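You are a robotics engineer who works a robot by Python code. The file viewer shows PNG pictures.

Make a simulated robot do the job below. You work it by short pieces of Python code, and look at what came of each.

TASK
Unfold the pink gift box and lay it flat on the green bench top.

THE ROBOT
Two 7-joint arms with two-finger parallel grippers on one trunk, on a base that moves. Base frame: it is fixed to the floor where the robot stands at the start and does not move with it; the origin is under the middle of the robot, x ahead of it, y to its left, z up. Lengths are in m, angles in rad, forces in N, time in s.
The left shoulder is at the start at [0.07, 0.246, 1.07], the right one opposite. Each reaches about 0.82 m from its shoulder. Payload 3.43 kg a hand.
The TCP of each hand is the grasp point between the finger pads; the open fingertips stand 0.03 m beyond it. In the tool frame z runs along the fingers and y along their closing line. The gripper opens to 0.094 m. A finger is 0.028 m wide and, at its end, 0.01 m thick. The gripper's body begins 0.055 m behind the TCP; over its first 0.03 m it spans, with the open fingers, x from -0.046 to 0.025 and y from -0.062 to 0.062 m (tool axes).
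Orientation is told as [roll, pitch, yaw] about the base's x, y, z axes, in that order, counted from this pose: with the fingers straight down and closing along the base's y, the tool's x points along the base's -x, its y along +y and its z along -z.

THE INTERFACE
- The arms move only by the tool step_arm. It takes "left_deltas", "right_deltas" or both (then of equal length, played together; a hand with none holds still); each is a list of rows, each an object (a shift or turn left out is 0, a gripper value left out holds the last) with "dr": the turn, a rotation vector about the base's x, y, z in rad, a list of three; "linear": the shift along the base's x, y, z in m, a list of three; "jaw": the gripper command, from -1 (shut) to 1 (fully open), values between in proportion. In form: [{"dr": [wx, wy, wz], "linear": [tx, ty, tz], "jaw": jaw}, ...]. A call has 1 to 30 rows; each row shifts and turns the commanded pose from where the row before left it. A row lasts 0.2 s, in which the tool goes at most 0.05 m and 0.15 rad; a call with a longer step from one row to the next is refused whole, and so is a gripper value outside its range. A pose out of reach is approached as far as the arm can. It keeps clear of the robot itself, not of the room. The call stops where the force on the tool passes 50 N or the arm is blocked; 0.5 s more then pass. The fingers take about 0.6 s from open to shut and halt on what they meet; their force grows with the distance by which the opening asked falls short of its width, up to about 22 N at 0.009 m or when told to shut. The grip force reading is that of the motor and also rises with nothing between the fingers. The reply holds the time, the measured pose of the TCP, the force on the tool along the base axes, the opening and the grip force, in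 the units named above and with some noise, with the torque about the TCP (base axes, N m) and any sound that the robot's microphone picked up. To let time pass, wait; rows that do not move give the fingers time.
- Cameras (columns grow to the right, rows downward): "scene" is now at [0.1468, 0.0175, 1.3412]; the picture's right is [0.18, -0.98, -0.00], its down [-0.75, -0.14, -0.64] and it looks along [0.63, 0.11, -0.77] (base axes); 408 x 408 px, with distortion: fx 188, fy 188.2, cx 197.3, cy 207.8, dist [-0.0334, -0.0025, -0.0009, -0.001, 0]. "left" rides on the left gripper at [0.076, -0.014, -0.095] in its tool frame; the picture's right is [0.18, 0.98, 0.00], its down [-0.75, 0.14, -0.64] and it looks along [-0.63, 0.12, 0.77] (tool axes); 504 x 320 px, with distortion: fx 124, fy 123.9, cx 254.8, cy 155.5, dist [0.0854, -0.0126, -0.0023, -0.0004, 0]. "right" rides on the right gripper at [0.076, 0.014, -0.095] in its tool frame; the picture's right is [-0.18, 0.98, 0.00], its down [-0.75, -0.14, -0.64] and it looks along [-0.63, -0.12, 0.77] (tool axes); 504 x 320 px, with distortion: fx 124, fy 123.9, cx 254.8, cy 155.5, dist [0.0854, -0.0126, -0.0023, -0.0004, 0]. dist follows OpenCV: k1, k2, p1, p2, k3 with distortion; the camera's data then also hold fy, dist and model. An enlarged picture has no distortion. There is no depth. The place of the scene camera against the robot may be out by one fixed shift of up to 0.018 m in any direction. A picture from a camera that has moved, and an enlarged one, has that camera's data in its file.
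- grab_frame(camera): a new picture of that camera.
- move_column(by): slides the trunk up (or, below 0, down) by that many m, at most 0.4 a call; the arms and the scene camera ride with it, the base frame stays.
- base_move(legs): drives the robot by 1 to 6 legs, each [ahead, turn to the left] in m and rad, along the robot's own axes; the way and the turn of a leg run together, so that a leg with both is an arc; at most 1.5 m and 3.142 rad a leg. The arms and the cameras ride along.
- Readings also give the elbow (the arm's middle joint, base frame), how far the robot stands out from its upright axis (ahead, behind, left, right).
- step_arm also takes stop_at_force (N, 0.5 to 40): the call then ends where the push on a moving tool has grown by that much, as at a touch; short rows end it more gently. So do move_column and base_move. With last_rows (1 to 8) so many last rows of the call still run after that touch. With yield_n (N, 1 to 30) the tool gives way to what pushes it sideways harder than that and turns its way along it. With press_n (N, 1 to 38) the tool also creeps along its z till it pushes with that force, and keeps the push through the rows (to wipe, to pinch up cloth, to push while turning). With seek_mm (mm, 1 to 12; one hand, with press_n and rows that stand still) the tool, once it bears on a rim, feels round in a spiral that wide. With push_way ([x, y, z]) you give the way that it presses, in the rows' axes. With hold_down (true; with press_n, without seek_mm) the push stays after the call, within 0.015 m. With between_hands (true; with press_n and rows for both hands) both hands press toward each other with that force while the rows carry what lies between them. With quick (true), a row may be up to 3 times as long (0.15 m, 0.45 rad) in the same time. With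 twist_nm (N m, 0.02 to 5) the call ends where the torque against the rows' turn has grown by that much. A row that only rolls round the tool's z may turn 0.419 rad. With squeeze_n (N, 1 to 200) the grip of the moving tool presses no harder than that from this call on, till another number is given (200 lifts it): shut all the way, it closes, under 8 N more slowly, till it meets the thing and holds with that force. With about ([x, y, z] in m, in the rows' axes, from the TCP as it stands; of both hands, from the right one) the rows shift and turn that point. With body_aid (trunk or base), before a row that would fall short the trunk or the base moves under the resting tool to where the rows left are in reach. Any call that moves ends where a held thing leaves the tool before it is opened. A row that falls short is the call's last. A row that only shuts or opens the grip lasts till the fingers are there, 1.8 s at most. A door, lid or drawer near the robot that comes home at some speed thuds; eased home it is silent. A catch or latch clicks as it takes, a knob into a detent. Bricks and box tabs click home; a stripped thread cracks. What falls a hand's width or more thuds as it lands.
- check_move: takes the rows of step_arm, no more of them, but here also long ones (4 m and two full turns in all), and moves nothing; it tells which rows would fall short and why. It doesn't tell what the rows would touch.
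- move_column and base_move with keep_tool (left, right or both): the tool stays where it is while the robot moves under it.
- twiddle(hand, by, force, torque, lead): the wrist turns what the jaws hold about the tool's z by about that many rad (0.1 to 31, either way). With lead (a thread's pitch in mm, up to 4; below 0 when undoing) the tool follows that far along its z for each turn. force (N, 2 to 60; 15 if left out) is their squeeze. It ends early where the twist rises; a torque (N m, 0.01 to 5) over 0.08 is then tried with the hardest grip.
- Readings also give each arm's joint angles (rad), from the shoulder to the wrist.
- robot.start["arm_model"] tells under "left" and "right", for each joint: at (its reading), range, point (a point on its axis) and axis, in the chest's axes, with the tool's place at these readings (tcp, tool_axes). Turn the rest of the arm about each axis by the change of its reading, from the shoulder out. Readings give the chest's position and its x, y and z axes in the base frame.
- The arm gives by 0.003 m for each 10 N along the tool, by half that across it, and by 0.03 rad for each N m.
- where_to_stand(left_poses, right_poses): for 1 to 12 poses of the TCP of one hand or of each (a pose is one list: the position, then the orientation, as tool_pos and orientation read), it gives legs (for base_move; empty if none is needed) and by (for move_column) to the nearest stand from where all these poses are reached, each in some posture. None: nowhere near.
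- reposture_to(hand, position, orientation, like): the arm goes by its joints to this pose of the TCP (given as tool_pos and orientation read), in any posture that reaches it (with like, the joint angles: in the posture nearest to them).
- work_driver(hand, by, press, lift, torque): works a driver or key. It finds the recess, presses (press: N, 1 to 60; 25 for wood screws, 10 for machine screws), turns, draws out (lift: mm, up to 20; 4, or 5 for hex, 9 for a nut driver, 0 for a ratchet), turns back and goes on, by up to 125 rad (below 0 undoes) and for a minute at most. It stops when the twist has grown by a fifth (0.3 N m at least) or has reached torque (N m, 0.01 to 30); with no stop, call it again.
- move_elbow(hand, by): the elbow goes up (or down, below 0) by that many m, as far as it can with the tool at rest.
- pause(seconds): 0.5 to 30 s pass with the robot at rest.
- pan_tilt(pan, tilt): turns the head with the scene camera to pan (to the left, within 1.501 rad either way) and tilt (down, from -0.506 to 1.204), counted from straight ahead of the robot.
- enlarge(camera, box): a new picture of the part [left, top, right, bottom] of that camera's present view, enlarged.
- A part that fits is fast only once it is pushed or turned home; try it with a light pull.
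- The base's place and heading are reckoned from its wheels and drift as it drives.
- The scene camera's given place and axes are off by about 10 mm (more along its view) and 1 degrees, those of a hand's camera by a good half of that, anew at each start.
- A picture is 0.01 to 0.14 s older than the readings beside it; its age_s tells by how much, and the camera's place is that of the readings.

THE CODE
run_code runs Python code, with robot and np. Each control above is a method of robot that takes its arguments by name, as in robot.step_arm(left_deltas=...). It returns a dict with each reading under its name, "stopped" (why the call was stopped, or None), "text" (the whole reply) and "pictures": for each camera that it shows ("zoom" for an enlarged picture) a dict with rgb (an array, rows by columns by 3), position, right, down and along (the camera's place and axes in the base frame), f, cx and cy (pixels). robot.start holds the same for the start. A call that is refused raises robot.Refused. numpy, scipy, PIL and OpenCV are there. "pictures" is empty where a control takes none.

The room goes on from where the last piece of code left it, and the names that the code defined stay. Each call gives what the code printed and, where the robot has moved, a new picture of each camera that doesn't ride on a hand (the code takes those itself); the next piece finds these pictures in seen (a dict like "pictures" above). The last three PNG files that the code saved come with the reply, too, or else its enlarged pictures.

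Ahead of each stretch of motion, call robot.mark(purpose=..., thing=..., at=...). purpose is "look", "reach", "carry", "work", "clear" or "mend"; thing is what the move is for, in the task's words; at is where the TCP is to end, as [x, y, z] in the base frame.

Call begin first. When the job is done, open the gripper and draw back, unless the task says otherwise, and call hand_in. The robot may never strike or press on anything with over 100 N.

Request:
begin()

```text
The code runs in /workdir/runs/start0.
time: 0.0
left_tool_pos: [0.5521, 0.1997, 1.1218]
left_orientation: [0.0, 0.0, 0.0]
left_ft_force: [0.5, 0.2, 0.3]
left_ft_torque: [0.04, 0.02, -0.01]
left_width: 0.0941
left_grasp_force: 0.1
left_joint angles: [2.669, 0.147, 0.332, 1.251, 0.279, -1.784, 0.82]
left_elbow: [0.2265, 0.2776, 1.3111]
right_tool_pos: [0.3805, -0.1874, 1.0687]
right_orientation: [0.002, -0.003, 0.001]
right_ft_force: [0.7, -0.9, 0.9]
right_ft_torque: [0.02, -0.01, 0.01]
right_width: 0.094
right_grasp_force: 0.0
right_joint angles: [2.869, 0.757, 0.738, 2.08, -0.209, -1.735, 1.407]
right_elbow: [0.1521, -0.4338, 1.2824]
trunk travel left (down, up): [-0.65, 0.19]
robot x, y, heading: [-0.0013, -0.0008, 0.003]
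stands out: [0.612, 0.272, 0.344, 0.508]
chest position: [-0.0016, -0.0003, 1.0702]
chest axes: [[1.0, 0.0, -0.0001], [0.0, 1.0, 0.0], [0.0001, 0.0, 1.0]]
head pan, tilt: [0.18, 0.873]
at 0 s; pictures: scene
```

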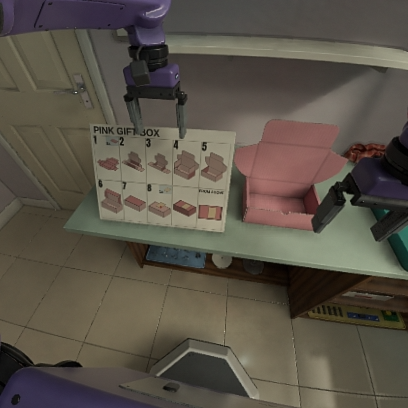

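```python
from PIL import Image
import json
print(robot.start.keys())
print({k:(v if k!='rgb' else v.shape) for k,v in robot.start['pictures']['scene'].items()})
def save(p,name,scale=1):
    im=Image.fromarray(np.asarray(p['rgb']).astype('uint8'))
    if scale!=1: im=im.resize((int(im.width*scale),int(im.height*scale)),Image.LANCZOS)
    im.save(name)
r=robot.enlarge(camera='scene',box=[225,110,355,240]); z1=r['pictures']['zoom']; save(z1,'z1.png',1.0)
print({k:(v if k!='rgb' else v.shape) for k,v in z1.items()})
r=robot.enlarge(camera='scene',box=[85,105,240,240]); z2=r['pictures']['zoom']; save(z2,'z2.png',1.0)
r=robot.grab_frame(camera='right'); save(r['pictures']['right'],'r.png',2)
print(r['pictures'].keys())
print(robot.start['arm_model'])
```

```text
dict_keys(['stopped', 'text', 'time', 'left_tool_pos', 'left_orientation', 'left_ft_force', 'left_ft_torque', 'left_width', 'left_grasp_force', 'left_joint angles', 'left_elbow', 'right_tool_pos', 'right_orientation', 'right_ft_force', 'right_ft_torque', 'right_width', 'right_grasp_force', 'right_joint angles', 'right_elbow', 'trunk travel left (down, up)', 'robot x, y, heading', 'stands out', 'chest position', 'chest axes', 'head pan, tilt', 'pictures', 'arm_model'])
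{'position': array([0.1468, 0.0175, 1.3412]), 'right': array([ 1.787e-01, -9.839e-01, -1.000e-04]), 'down': array([-0.7542, -0.1369, -0.6422]), 'along': array([ 0.6319,  0.1148, -0.7665]), 'f': 188.0, 'cx': 197.3, 'cy': 207.8, 'fy': 188.2, 'dist': array([-0.0334, -0.0025, -0.0009, -0.001 ,  0.    ]), 'model': 'radial', 'age_s': 0.042, 'rgb': (408, 408, 3)}
{'position': array([0.1468, 0.0175, 1.3412]), 'right': array([ 1.787e-01, -9.839e-01, -1.000e-04]), 'down': array([-0.7542, -0.1369, -0.6422]), 'along': array([ 0.6319,  0.1148, -0.7665]), 'f': 561.9, 'cx': -83.1, 'cy': 305.7, 'age_s': 0.042, 'rgb': (408, 408, 3)}
dict_keys(['right'])
{'left': {'at': [2.66913, 0.14573, 0.33196, 1.2507, 0.27978, -1.78442, 0.81996], 'range': [[-1.15192, 2.96706], [-0.40143, 2.56563], [-2.56563, 2.56563], [0.03491, 2.51327], [-2.86234, 2.86234], [-2.86234, 2.86234], [-3.00197, 3.00197]], 'point': [[0.0699, 0.1771, 0.0001], [0.0699, 0.2463, 0.0001], [0.109, 0.2589, 0.0766], [0.2258, 0.2788, 0.2437], [0.3333, 0.258, 0.2624], [0.5519, 0.1988, 0.2417], [0.5519, 0.1988, 0.1867]], 'axis': [[0.0, -1.0, 0.0], [-0.8905, 0.0, 0.455], [-0.4501, -0.1453, -0.8811], [0.2278, 0.9353, -0.2706], [-0.9612, 0.2604, 0.091], [-0.6332, -0.5909, 0.4999], [-0.0003, -0.0001, 1.0]], 'slides': [False, False, False, False, False, False, False], 'tcp': [0.552, 0.1988, 0.0517], 'tool_axes': [[-1.0, -0.0002, -0.0003], [-0.0002, 1.0, 0.0001], [0.0003, 0.0001, -1.0]]}, 'right': {'at': [2.87019, 0.75765, 0.7381, 2.08096, -0.20909, -1.73468, 1.40743], 'range': [[-1.15192, 2.96706], [-0.40143, 2.56563], [-2.56563, 2.56563], [0.03491, 2.51327], [-2.86234, 2.86234], [-2.86234, 2.86234], [-3.00197, 3.00197]], 'point': [[0.0699, -0.177, 0.0001], [0.0699, -0.2462, 0.0001], [0.0868, -0.3059, 0.0609], [0.151, -0.4307, 0.2101], [0.2362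, -0.3599, 0.2183], [0.3806, -0.1865, 0.1896], [0.3807, -0.1864, 0.1346]], 'axis': [[0.0, -1.0, 0.0], [0.9634, 0.0, -0.268], [0.1947, -0.6872, 0.6999], [-0.512, 0.5374, 0.6701], [0.635, 0.7622, -0.126], [0.8553, -0.1389, -0.4992], [0.0014, 0.0012, -1.0]], 'slides': [False, False, False, False, False, False, False], 'tcp': [0.3808, -0.1863, -0.0004], 'tool_axes': [[-1.0, -0.0016, -0.0014], [-0.0016, 1.0, 0.0012], [0.0014, 0.0012, -1.0]]}}
at 0 s; pictures: z1.png, z2.png, r.png
```

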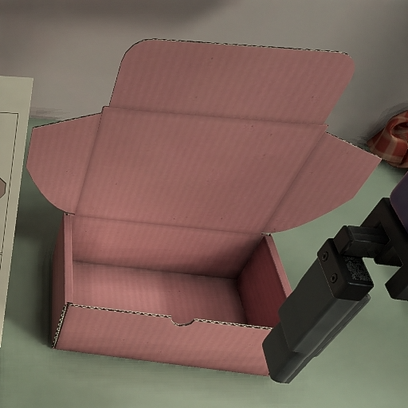

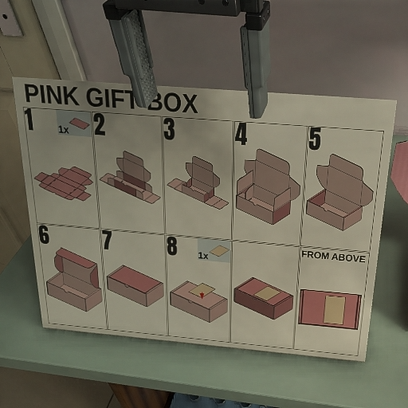

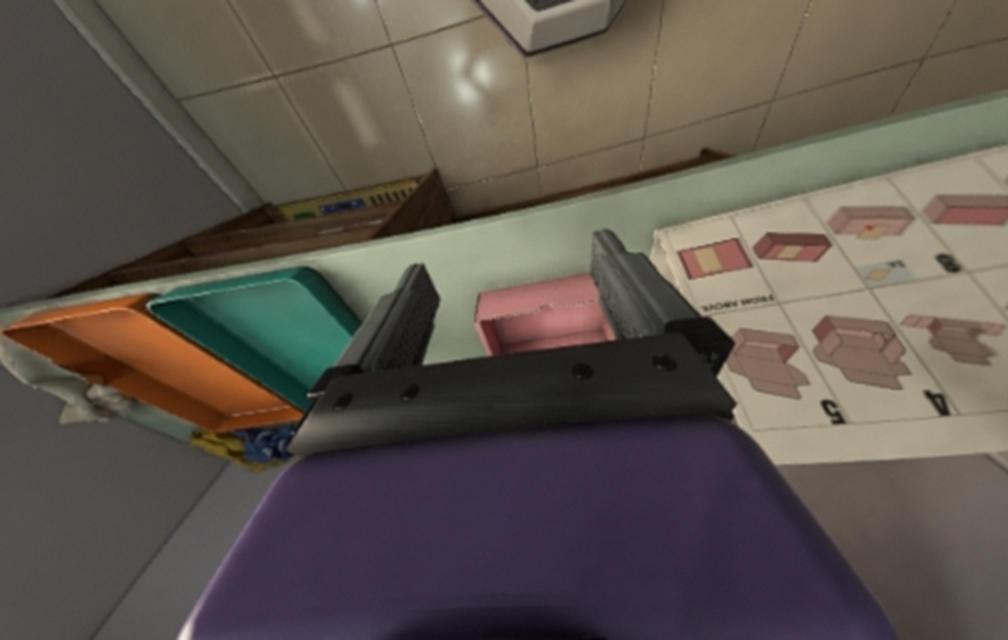

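```python
def zoom(cam,box,name,scale=2):
    r=robot.enlarge(camera=cam,box=box); z=r['pictures']['zoom']; save(z,name,scale); return z
zoom('scene',[92,140,160,208],'a.png',2.2)
zoom('scene',[140,135,208,203],'b.png',2.2)
zoom('scene',[168,135,236,203],'c.png',2.2)
```

```text
at 0 s; pictures: a.png, b.png, c.png
```

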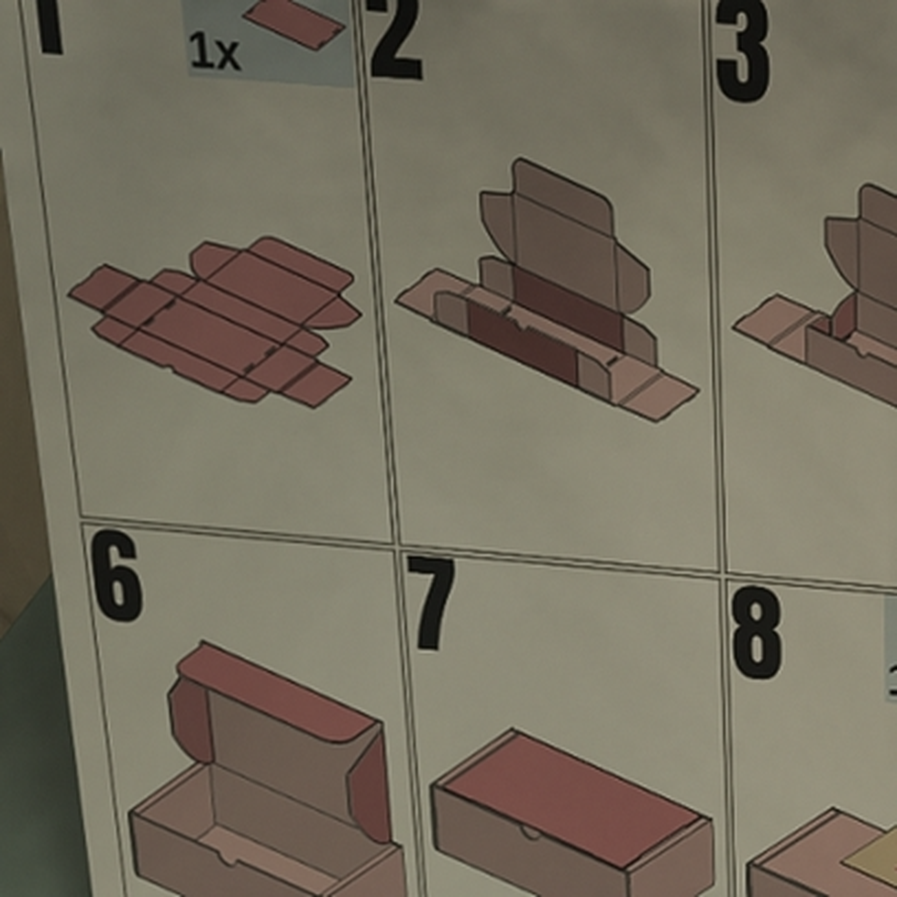

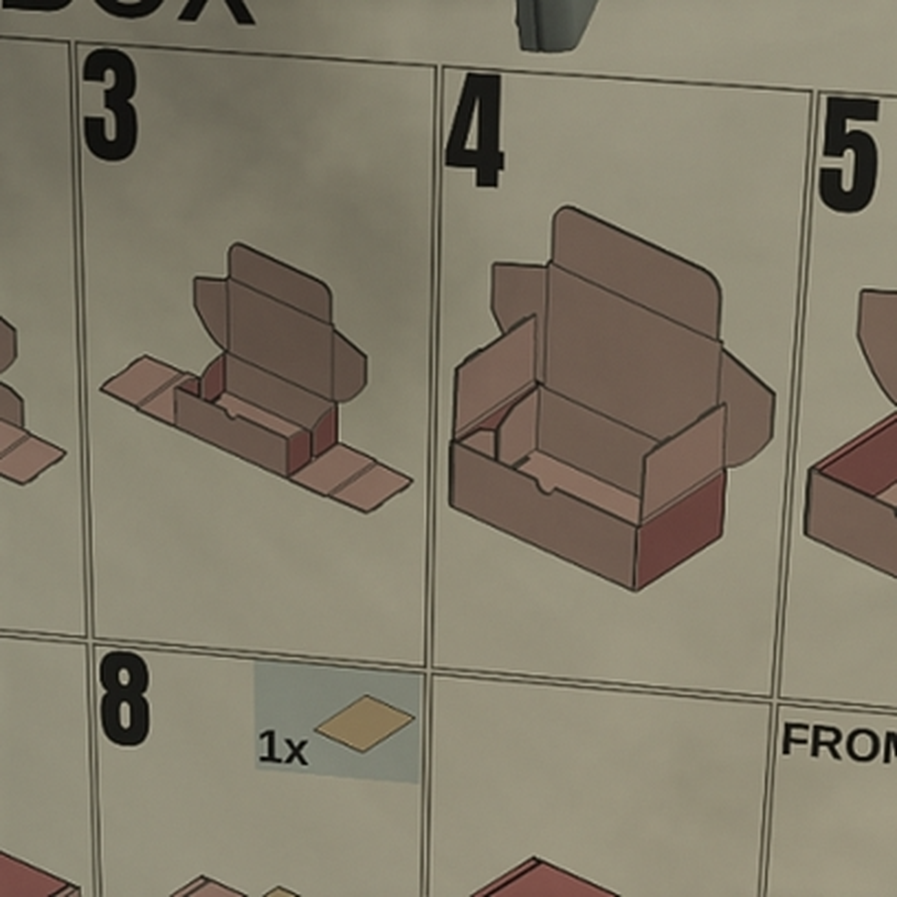

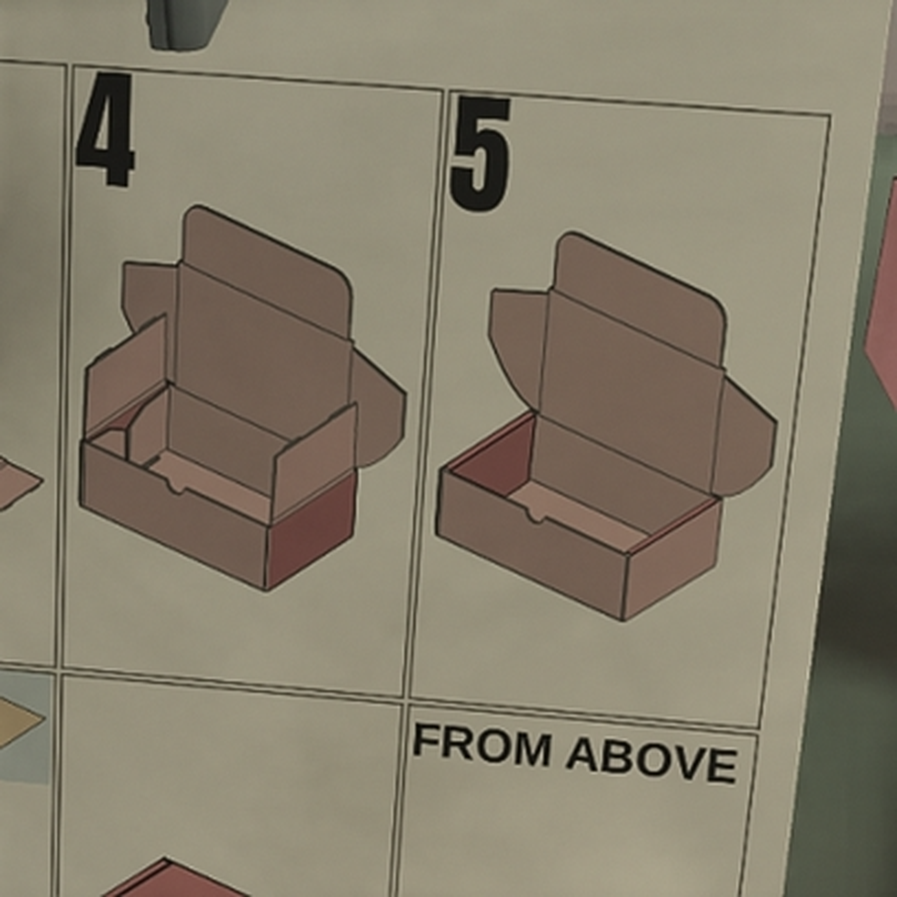

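```python
zs=zoom('scene',[238,160,328,250],'a.png',2.4)
zr=zoom('right',[225,115,325,195],'b.png',2)
r=robot.grab_frame(camera='left'); L0=r['pictures']['left']; save(L0,'l.png',2)
R0=robot.grab_frame(camera='right')['pictures']['right']
S0=robot.grab_frame(camera='scene')['pictures']['scene']
for p in (zs,zr,L0,R0): print({k:(v if k!='rgb' else v.shape) for k,v in p.items()})
```

```text
{'position': array([0.1468, 0.0175, 1.3412]), 'right': array([ 1.787e-01, -9.839e-01, -1.000e-04]), 'down': array([-0.7542, -0.1369, -0.6422]), 'along': array([ 0.6319,  0.1148, -0.7665]), 'f': 825.7, 'cx': -179.3, 'cy': 216.1, 'age_s': 0.042, 'rgb': (408, 408, 3)}
{'position': array([ 0.3046, -0.1716,  1.1638]), 'right': array([0.1822, 0.9833, 0.0014]), 'down': array([ 0.7533, -0.1406,  0.6424]), 'along': array([ 0.6319, -0.116 , -0.7664]), 'f': 499.2, 'cx': 173.6, 'cy': 161.1, 'age_s': 0.02, 'rgb': (319, 504, 3)}
{'position': array([0.4764, 0.185 , 1.2178]), 'right': array([-1.856e-01,  9.827e-01, -3.000e-04]), 'down': array([0.7527, 0.1424, 0.6428]), 'along': array([ 0.6317,  0.1191, -0.766 ]), 'f': 124.0, 'cx': 254.8, 'cy': 155.5, 'fy': 123.9, 'dist': array([ 0.0854, -0.0126, -0.0023, -0.0004,  0.    ]), 'model': 'radial', 'age_s': 0.033, 'rgb': (320, 504, 3)}
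{'position': array([ 0.3046, -0.1716,  1.1638]), 'right': array([0.1822, 0.9833, 0.0014]), 'down': array([ 0.7533, -0.1406,  0.6424]), 'along': array([ 0.6319, -0.116 , -0.7664]), 'f': 124.0, 'cx': 254.8, 'cy': 155.5, 'fy': 123.9, 'dist': array([ 0.0854, -0.0126, -0.0023, -0.0004,  0.    ]), 'model': 'radial', 'age_s': 0.02, 'rgb': (320, 504, 3)}
at 0 s; pictures: a.png, b.png, l.png
```

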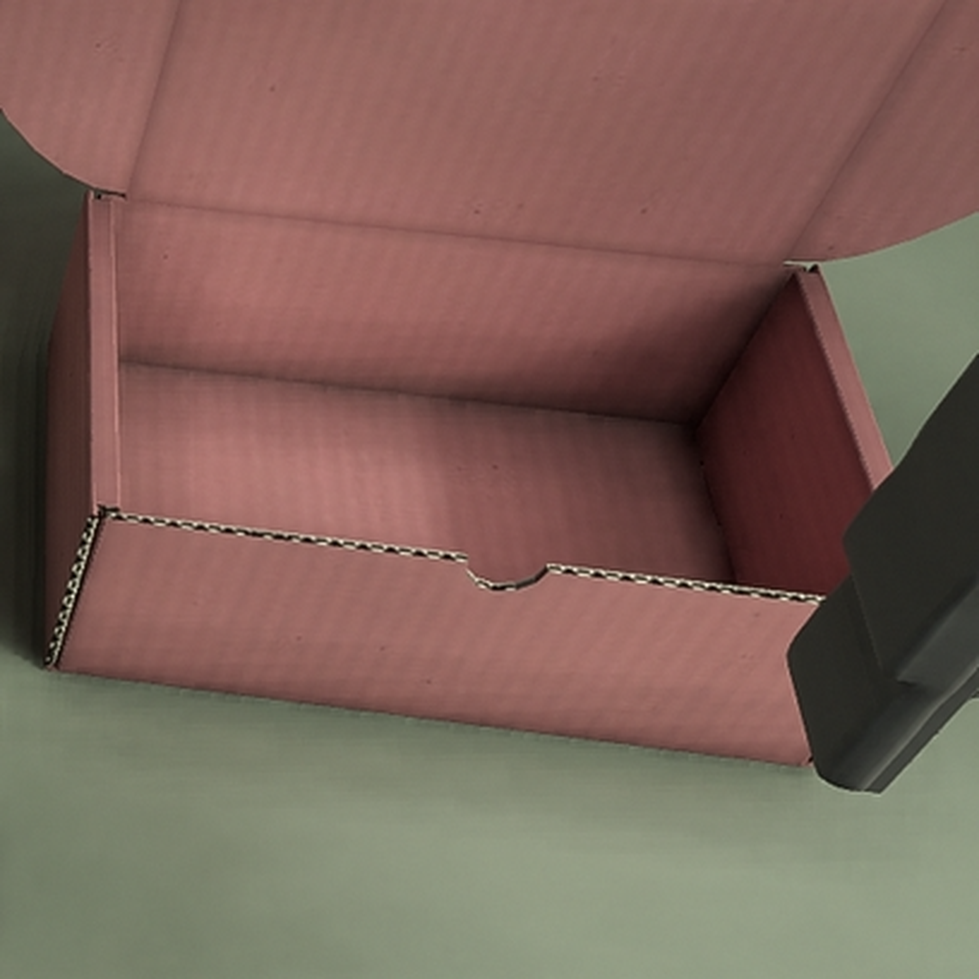

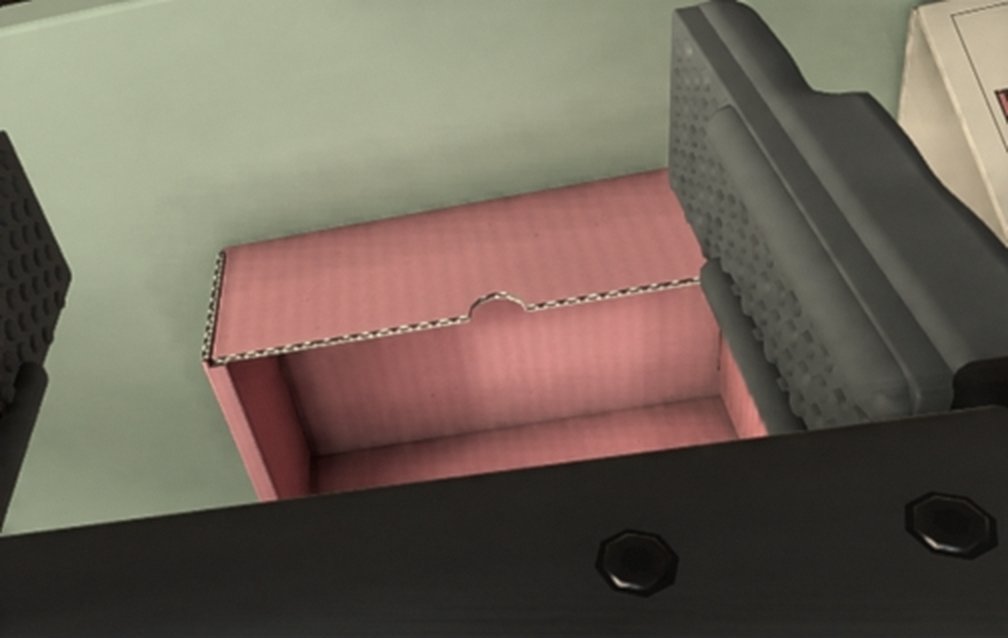

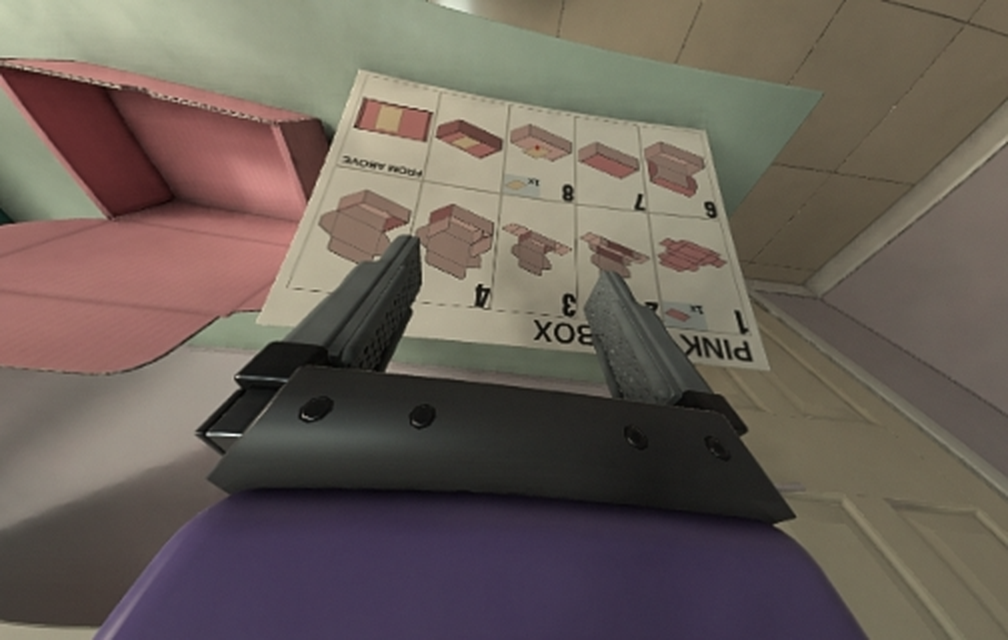

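```python
import cv2
def ray(p,u,v,s=1):
    u=(u+0.5)/s-0.5; v=(v+0.5)/s-0.5
    if 'dist' in p and p.get('dist') is not None:
        K=np.array([[p['f'],0,p['cx']],[0,p.get('fy',p['f']),p['cy']],[0,0,1]])
        xy=cv2.undistortPointsIter(np.array([[[u,v]]],float),K,np.array(p['dist']),None,None,(3,100,1e-9))[0,0]
    else: xy=np.array([(u-p['cx'])/p['f'],(v-p['cy'])/p['f']])
    d=np.array(p['right'])*xy[0]+np.array(p['down'])*xy[1]+np.array(p['along'])
    return np.array(p['position']),d/np.linalg.norm(d)
def tri(*rs):
    A=np.zeros((3,3));b=np.zeros(3)
    for o,d in rs:
        M=np.eye(3)-np.outer(d,d);A+=M;b+=M@o
    x=np.linalg.solve(A,b)
    return x.round(4),[round(float(np.linalg.norm(np.cross(x-o,d))),4) for o,d in rs]
def onz(r,z):
    o,d=r; return (o+d*(z-o[2])/d[2]).round(4)
def proj(p,X,s=1):
    X=np.atleast_2d(X)-np.array(p['position'])
    c=np.stack([X@np.array(p['right']),X@np.array(p['down']),X@np.array(p['along'])],1)
    if 'dist' in p:
        K=np.array([[p['f'],0,p['cx']],[0,p.get('fy',p['f']),p['cy']],[0,0,1]])
        uv=cv2.projectPoints(c,np.zeros(3),np.zeros(3),K,np.array(p['dist']))[0][:,0]
    else: uv=c[:,:2]/c[:,2:]*p['f']+[p['cx'],p['cy']]
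    return (uv+0.5)*s-0.5
print('FBR',tri(ray(zs,810,765,2.4),ray(zr,227,248,2)))
print('notchR',tri(ray(zs,548,567,2.4),ray(zr,470,318,2)))
print('notchL',tri(ray(zs,467,553,2.4),ray(zr,527,307,2)))
print('floorBR',tri(ray(zs,697,428,2.4),ray(zr,313,457,2)))
zl=zoom('left',[0,10,180,130],'a.png',2)
zl2=zoom('left',[0,90,180,210],'b.png',2)
zs2=zoom('scene',[288,100,408,290],'c.png',2.4)
```

```text
FBR (array([ 0.4673, -0.2376,  0.9242]), [0.0001, 0.0001])
notchR (array([ 0.494 , -0.1698,  0.9473]), [0.0048, 0.0048])
notchL (array([ 0.4996, -0.1528,  0.9408]), [0.0057, 0.0057])
floorBR (array([ 0.5888, -0.237 ,  0.9075]), [0.007, 0.007])
at 0 s; pictures: a.png, b.png, c.png
```

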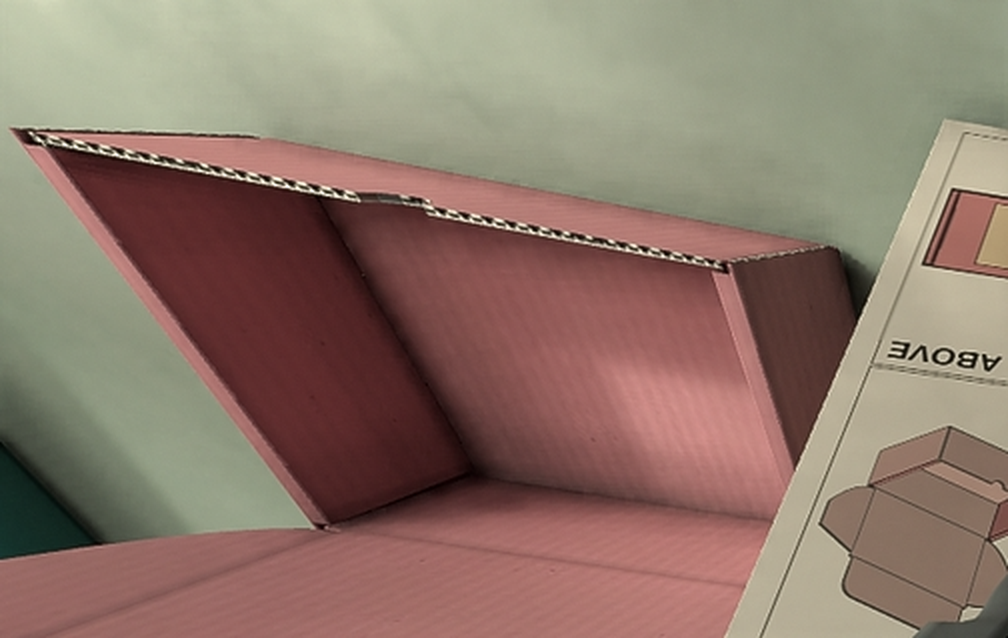

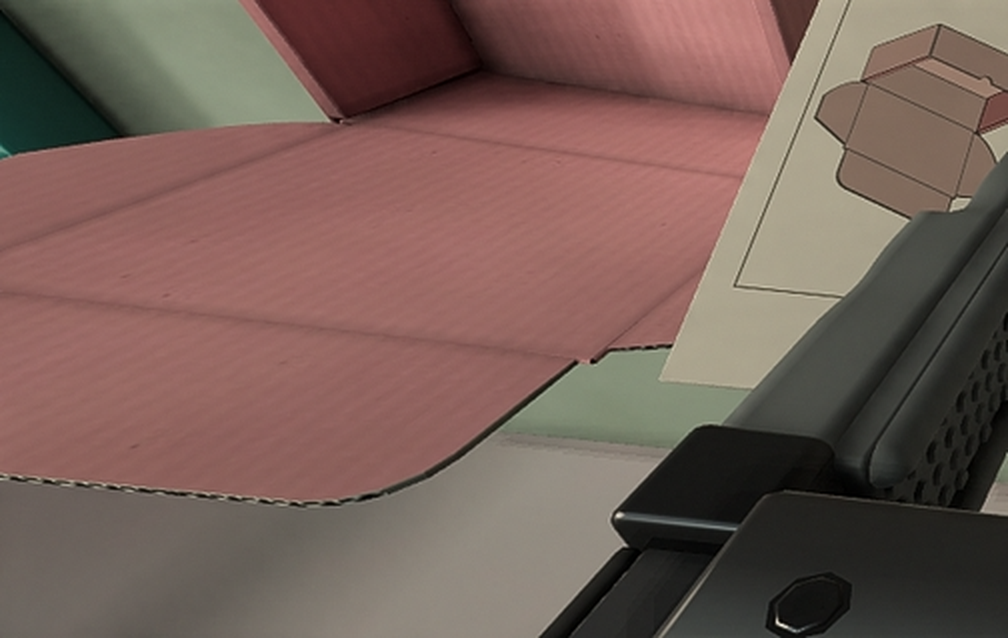

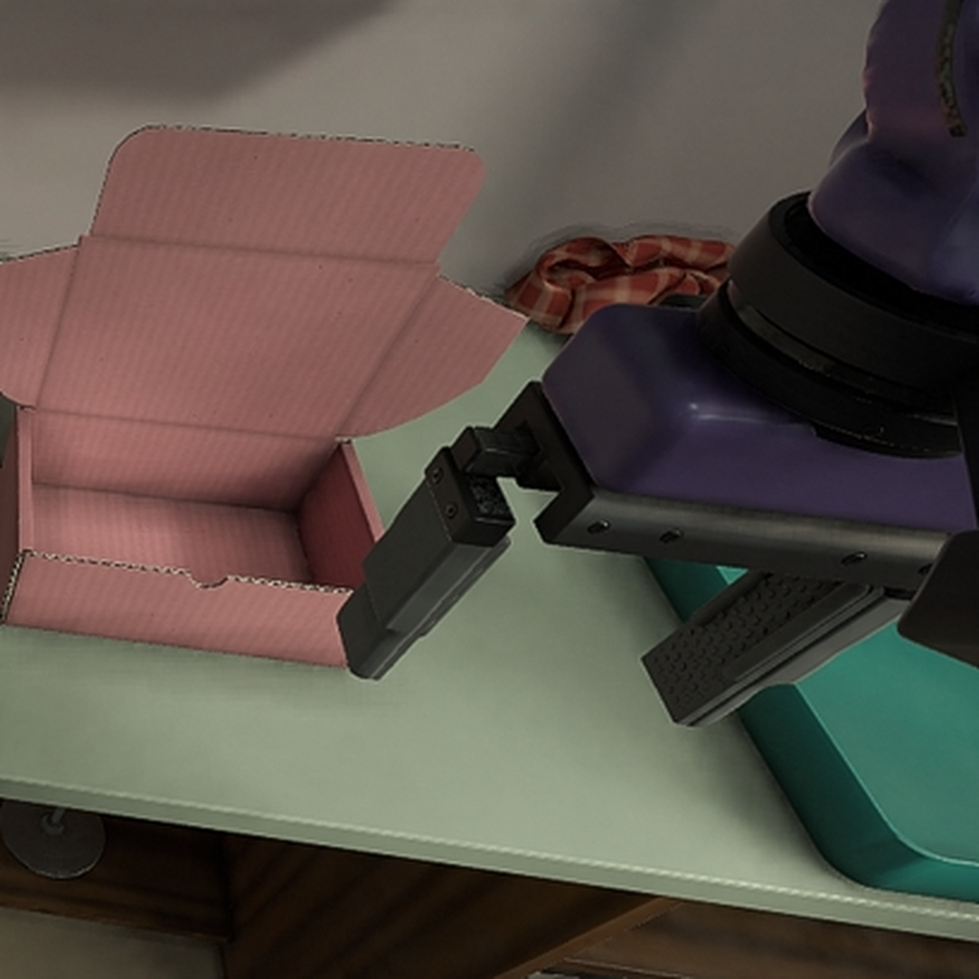

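```python
print('FBR',tri(ray(zs,810,765,2.4),ray(zr,224,249,2),ray(zl,260,138,2)),tri(ray(zr,224,249,2),ray(zl,260,138,2)))
print('notchR',tri(ray(zs,548,567,2.4),ray(zr,470,318,2),ray(zl,358,196,2)),tri(ray(zr,470,318,2),ray(zl,358,196,2)))
print('notchL',tri(ray(zs,467,553,2.4),ray(zr,527,307,2),ray(zl,428,207,2)),tri(ray(zr,527,307,2),ray(zl,428,207,2)))
print('floorBR',tri(ray(zs,697,428,2.4),ray(zr,313,457,2),ray(zl,470,473,2)),tri(ray(zr,313,457,2),ray(zl,470,473,2)))
print('FTR',tri(ray(zr,204,360,2),ray(zl,12,128,2)))
print('FTL',tri(ray(zs,100,512,2.4),ray(zl,731,265,2)))
print('FBL',tri(ray(zs,50,666,2.4),ray(zl,835,248,2)))
print('BTR',tri(ray(zs,818,266,2.4),ray(zl,316,527,2)))
print('card FR bottom',tri(ray(zr,917,4,2),ray(zl,945,120,2),ray(S0,225,233)))
zc=zoom('right',[300,85,420,175],'a.png',2)
zc2=zoom('scene',[190,115,320,245],'b.png',2.4)
zc3=zoom('right',[40,110,240,240],'c.png',2)
```

```text
FBR (array([ 0.5525, -0.286 ,  0.8073]), [0.0199, 0.0145, 0.0072]) (array([ 0.5527, -0.274 ,  0.8062]), [0.0044, 0.0044])
notchR (array([ 0.5509, -0.1811,  0.8817]), [0.019, 0.0129, 0.0083]) (array([ 0.5515, -0.1712,  0.8773]), [0.0038, 0.0038])
notchL (array([ 0.5505, -0.1589,  0.8814]), [0.0189, 0.0123, 0.0087]) (array([ 0.5509, -0.1496,  0.8759]), [0.0035, 0.0035])
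floorBR (array([ 0.6936, -0.2752,  0.8095]), [0.0203, 0.0157, 0.0069]) (array([ 0.6923, -0.2631,  0.8084]), [0.0057, 0.0057])
FTR (array([ 0.552 , -0.2747,  0.8797]), [0.0041, 0.0041])
FTL (array([ 0.5613, -0.066 ,  0.8649]), [0.011, 0.011])
FBL (array([ 0.5611, -0.0656,  0.7853]), [0.01, 0.01])
BTR (array([ 0.7216, -0.3145,  0.863 ]), [0.0087, 0.0087])
card FR bottom (array([0.4931, 0.0027, 0.8039]), [0.0086, 0.0099, 0.0163])
at 0 s; pictures: a.png, b.png, c.png
```

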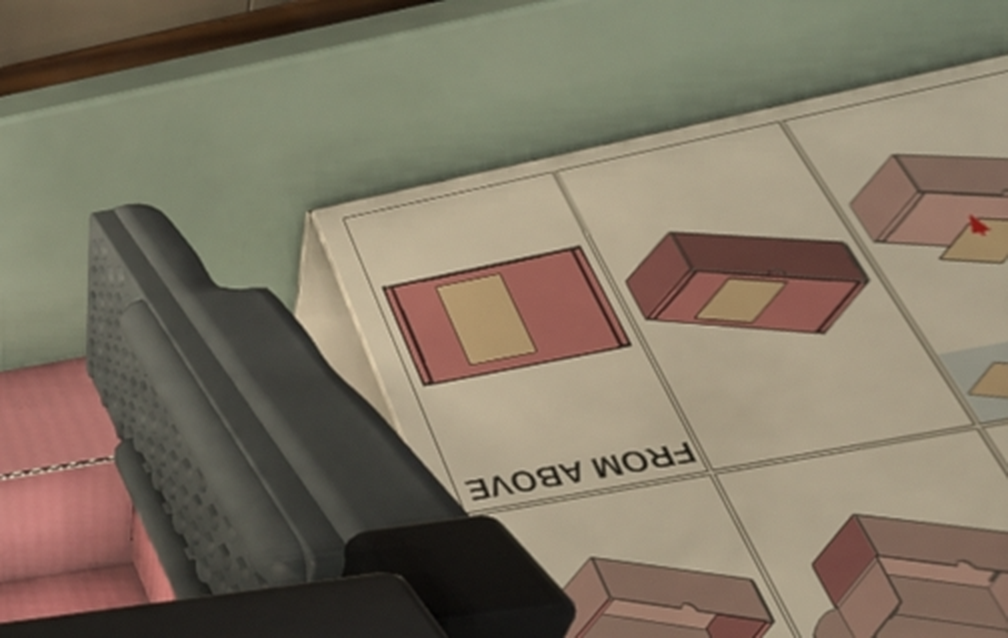

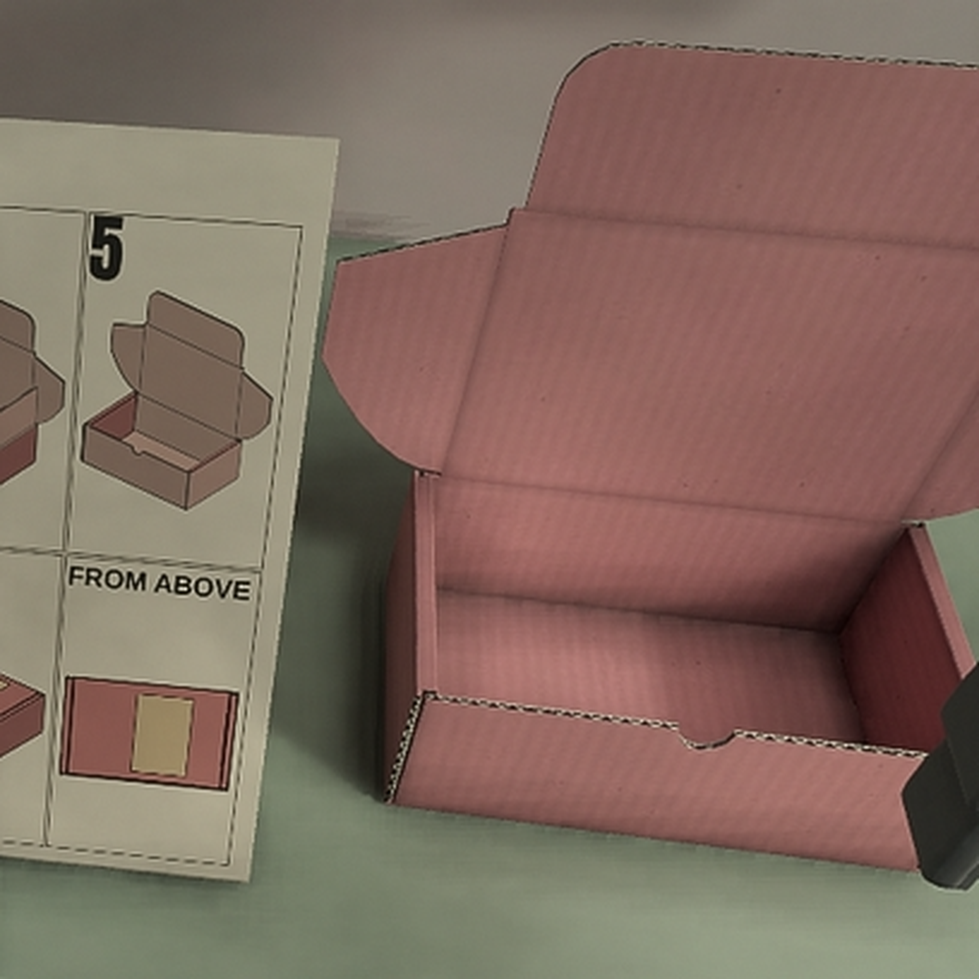

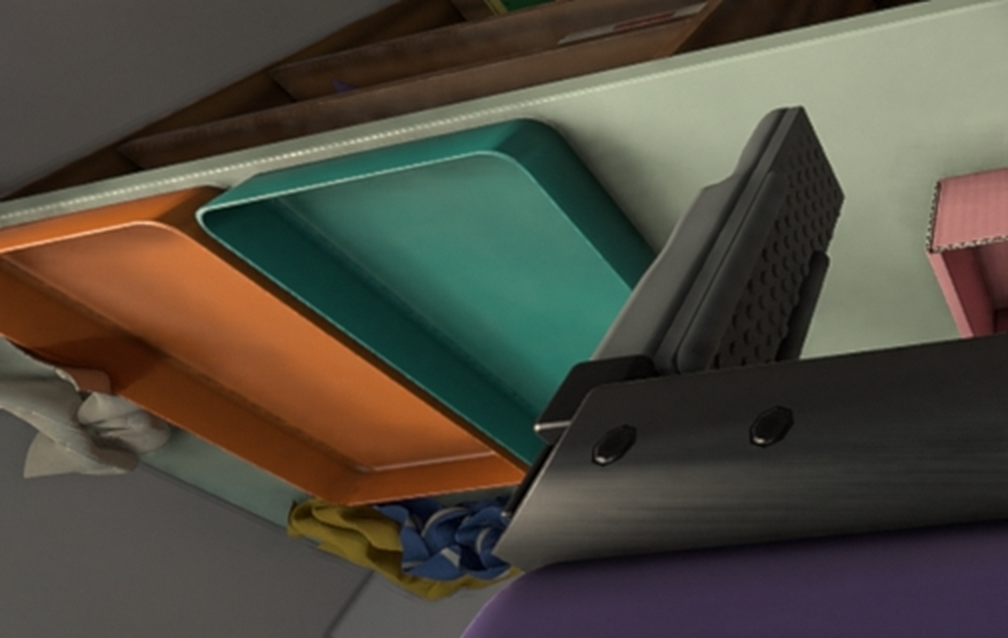

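```python
zf1=zoom('left',[180,100,330,195],'a.png',2)
zf2=zoom('right',[180,100,330,195],'b.png',2)
zf3=zoom('scene',[120,80,192,152],'c.png',2.4)
```

```text
at 0 s; pictures: a.png, b.png, c.png
```

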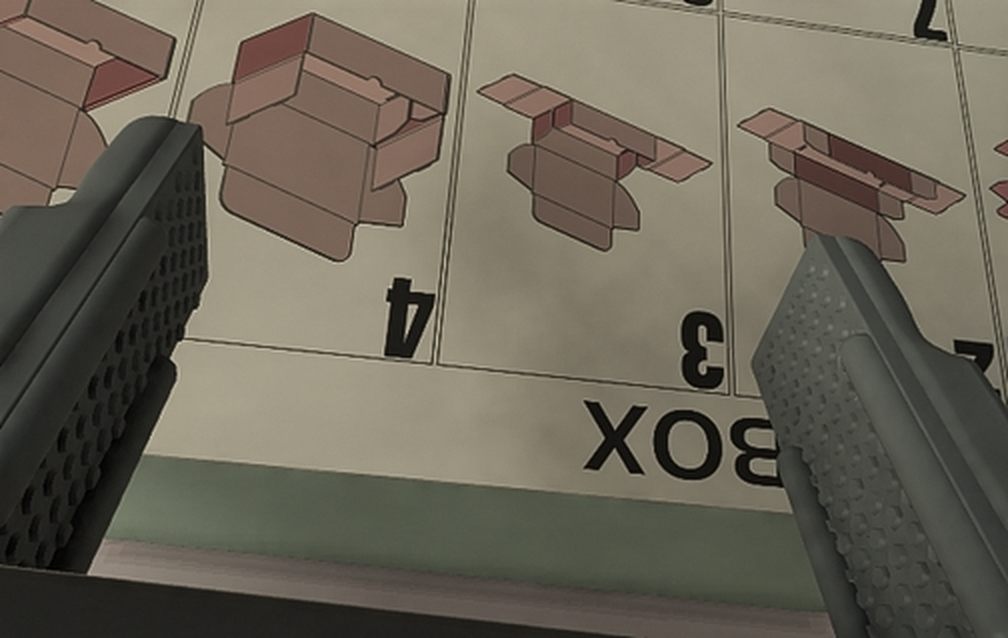

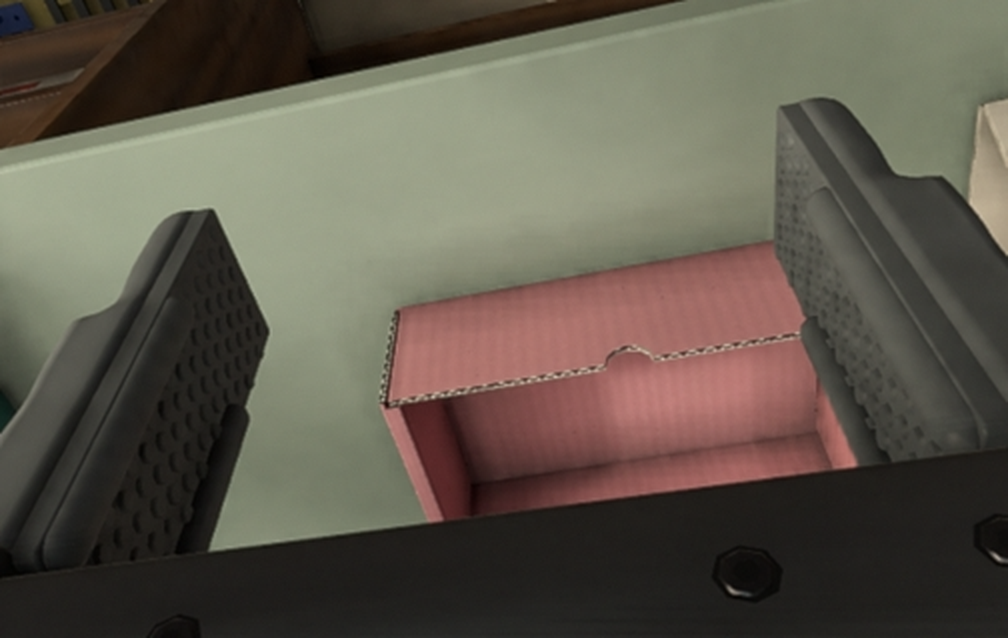

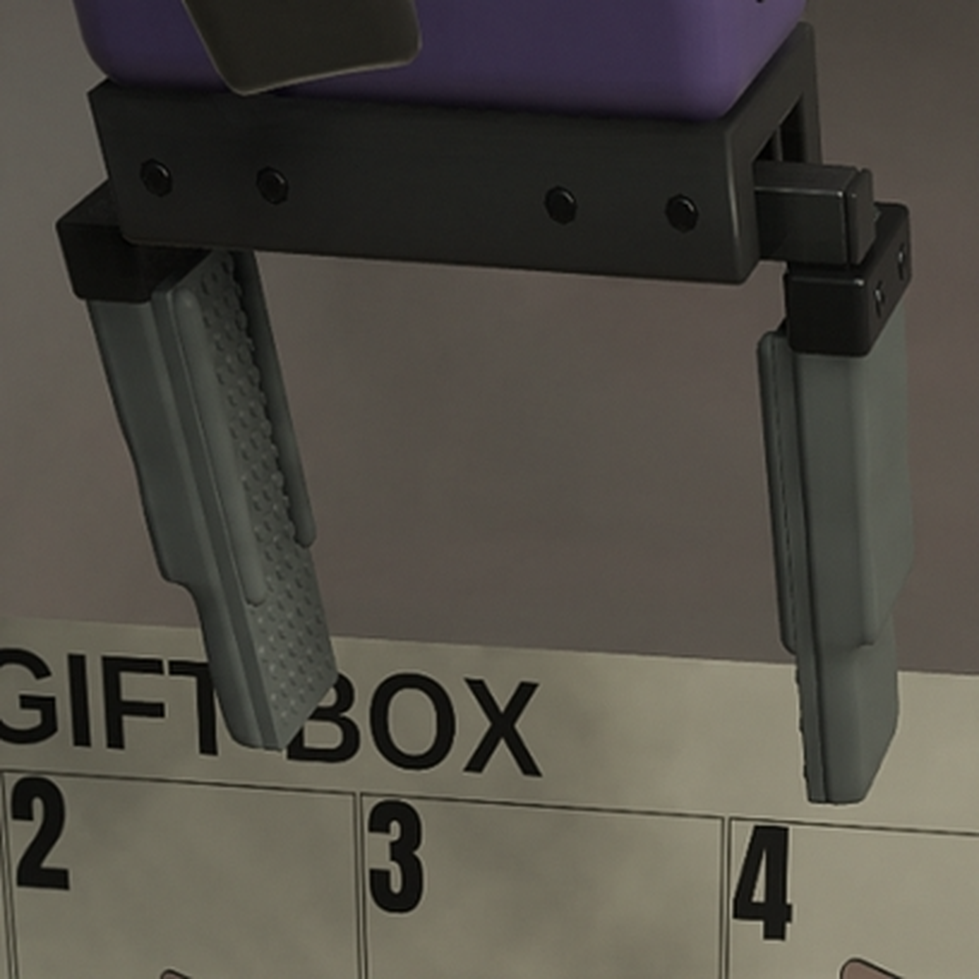

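```python
zf4=zoom('scene',[308,175,408,275],'a.png',2.4)
zf5=zoom('scene',[120,220,308,408],'b.png',2.4)
save(S0,'c.png',2.4)
```

```text
at 0 s; pictures: a.png, b.png, c.png
```

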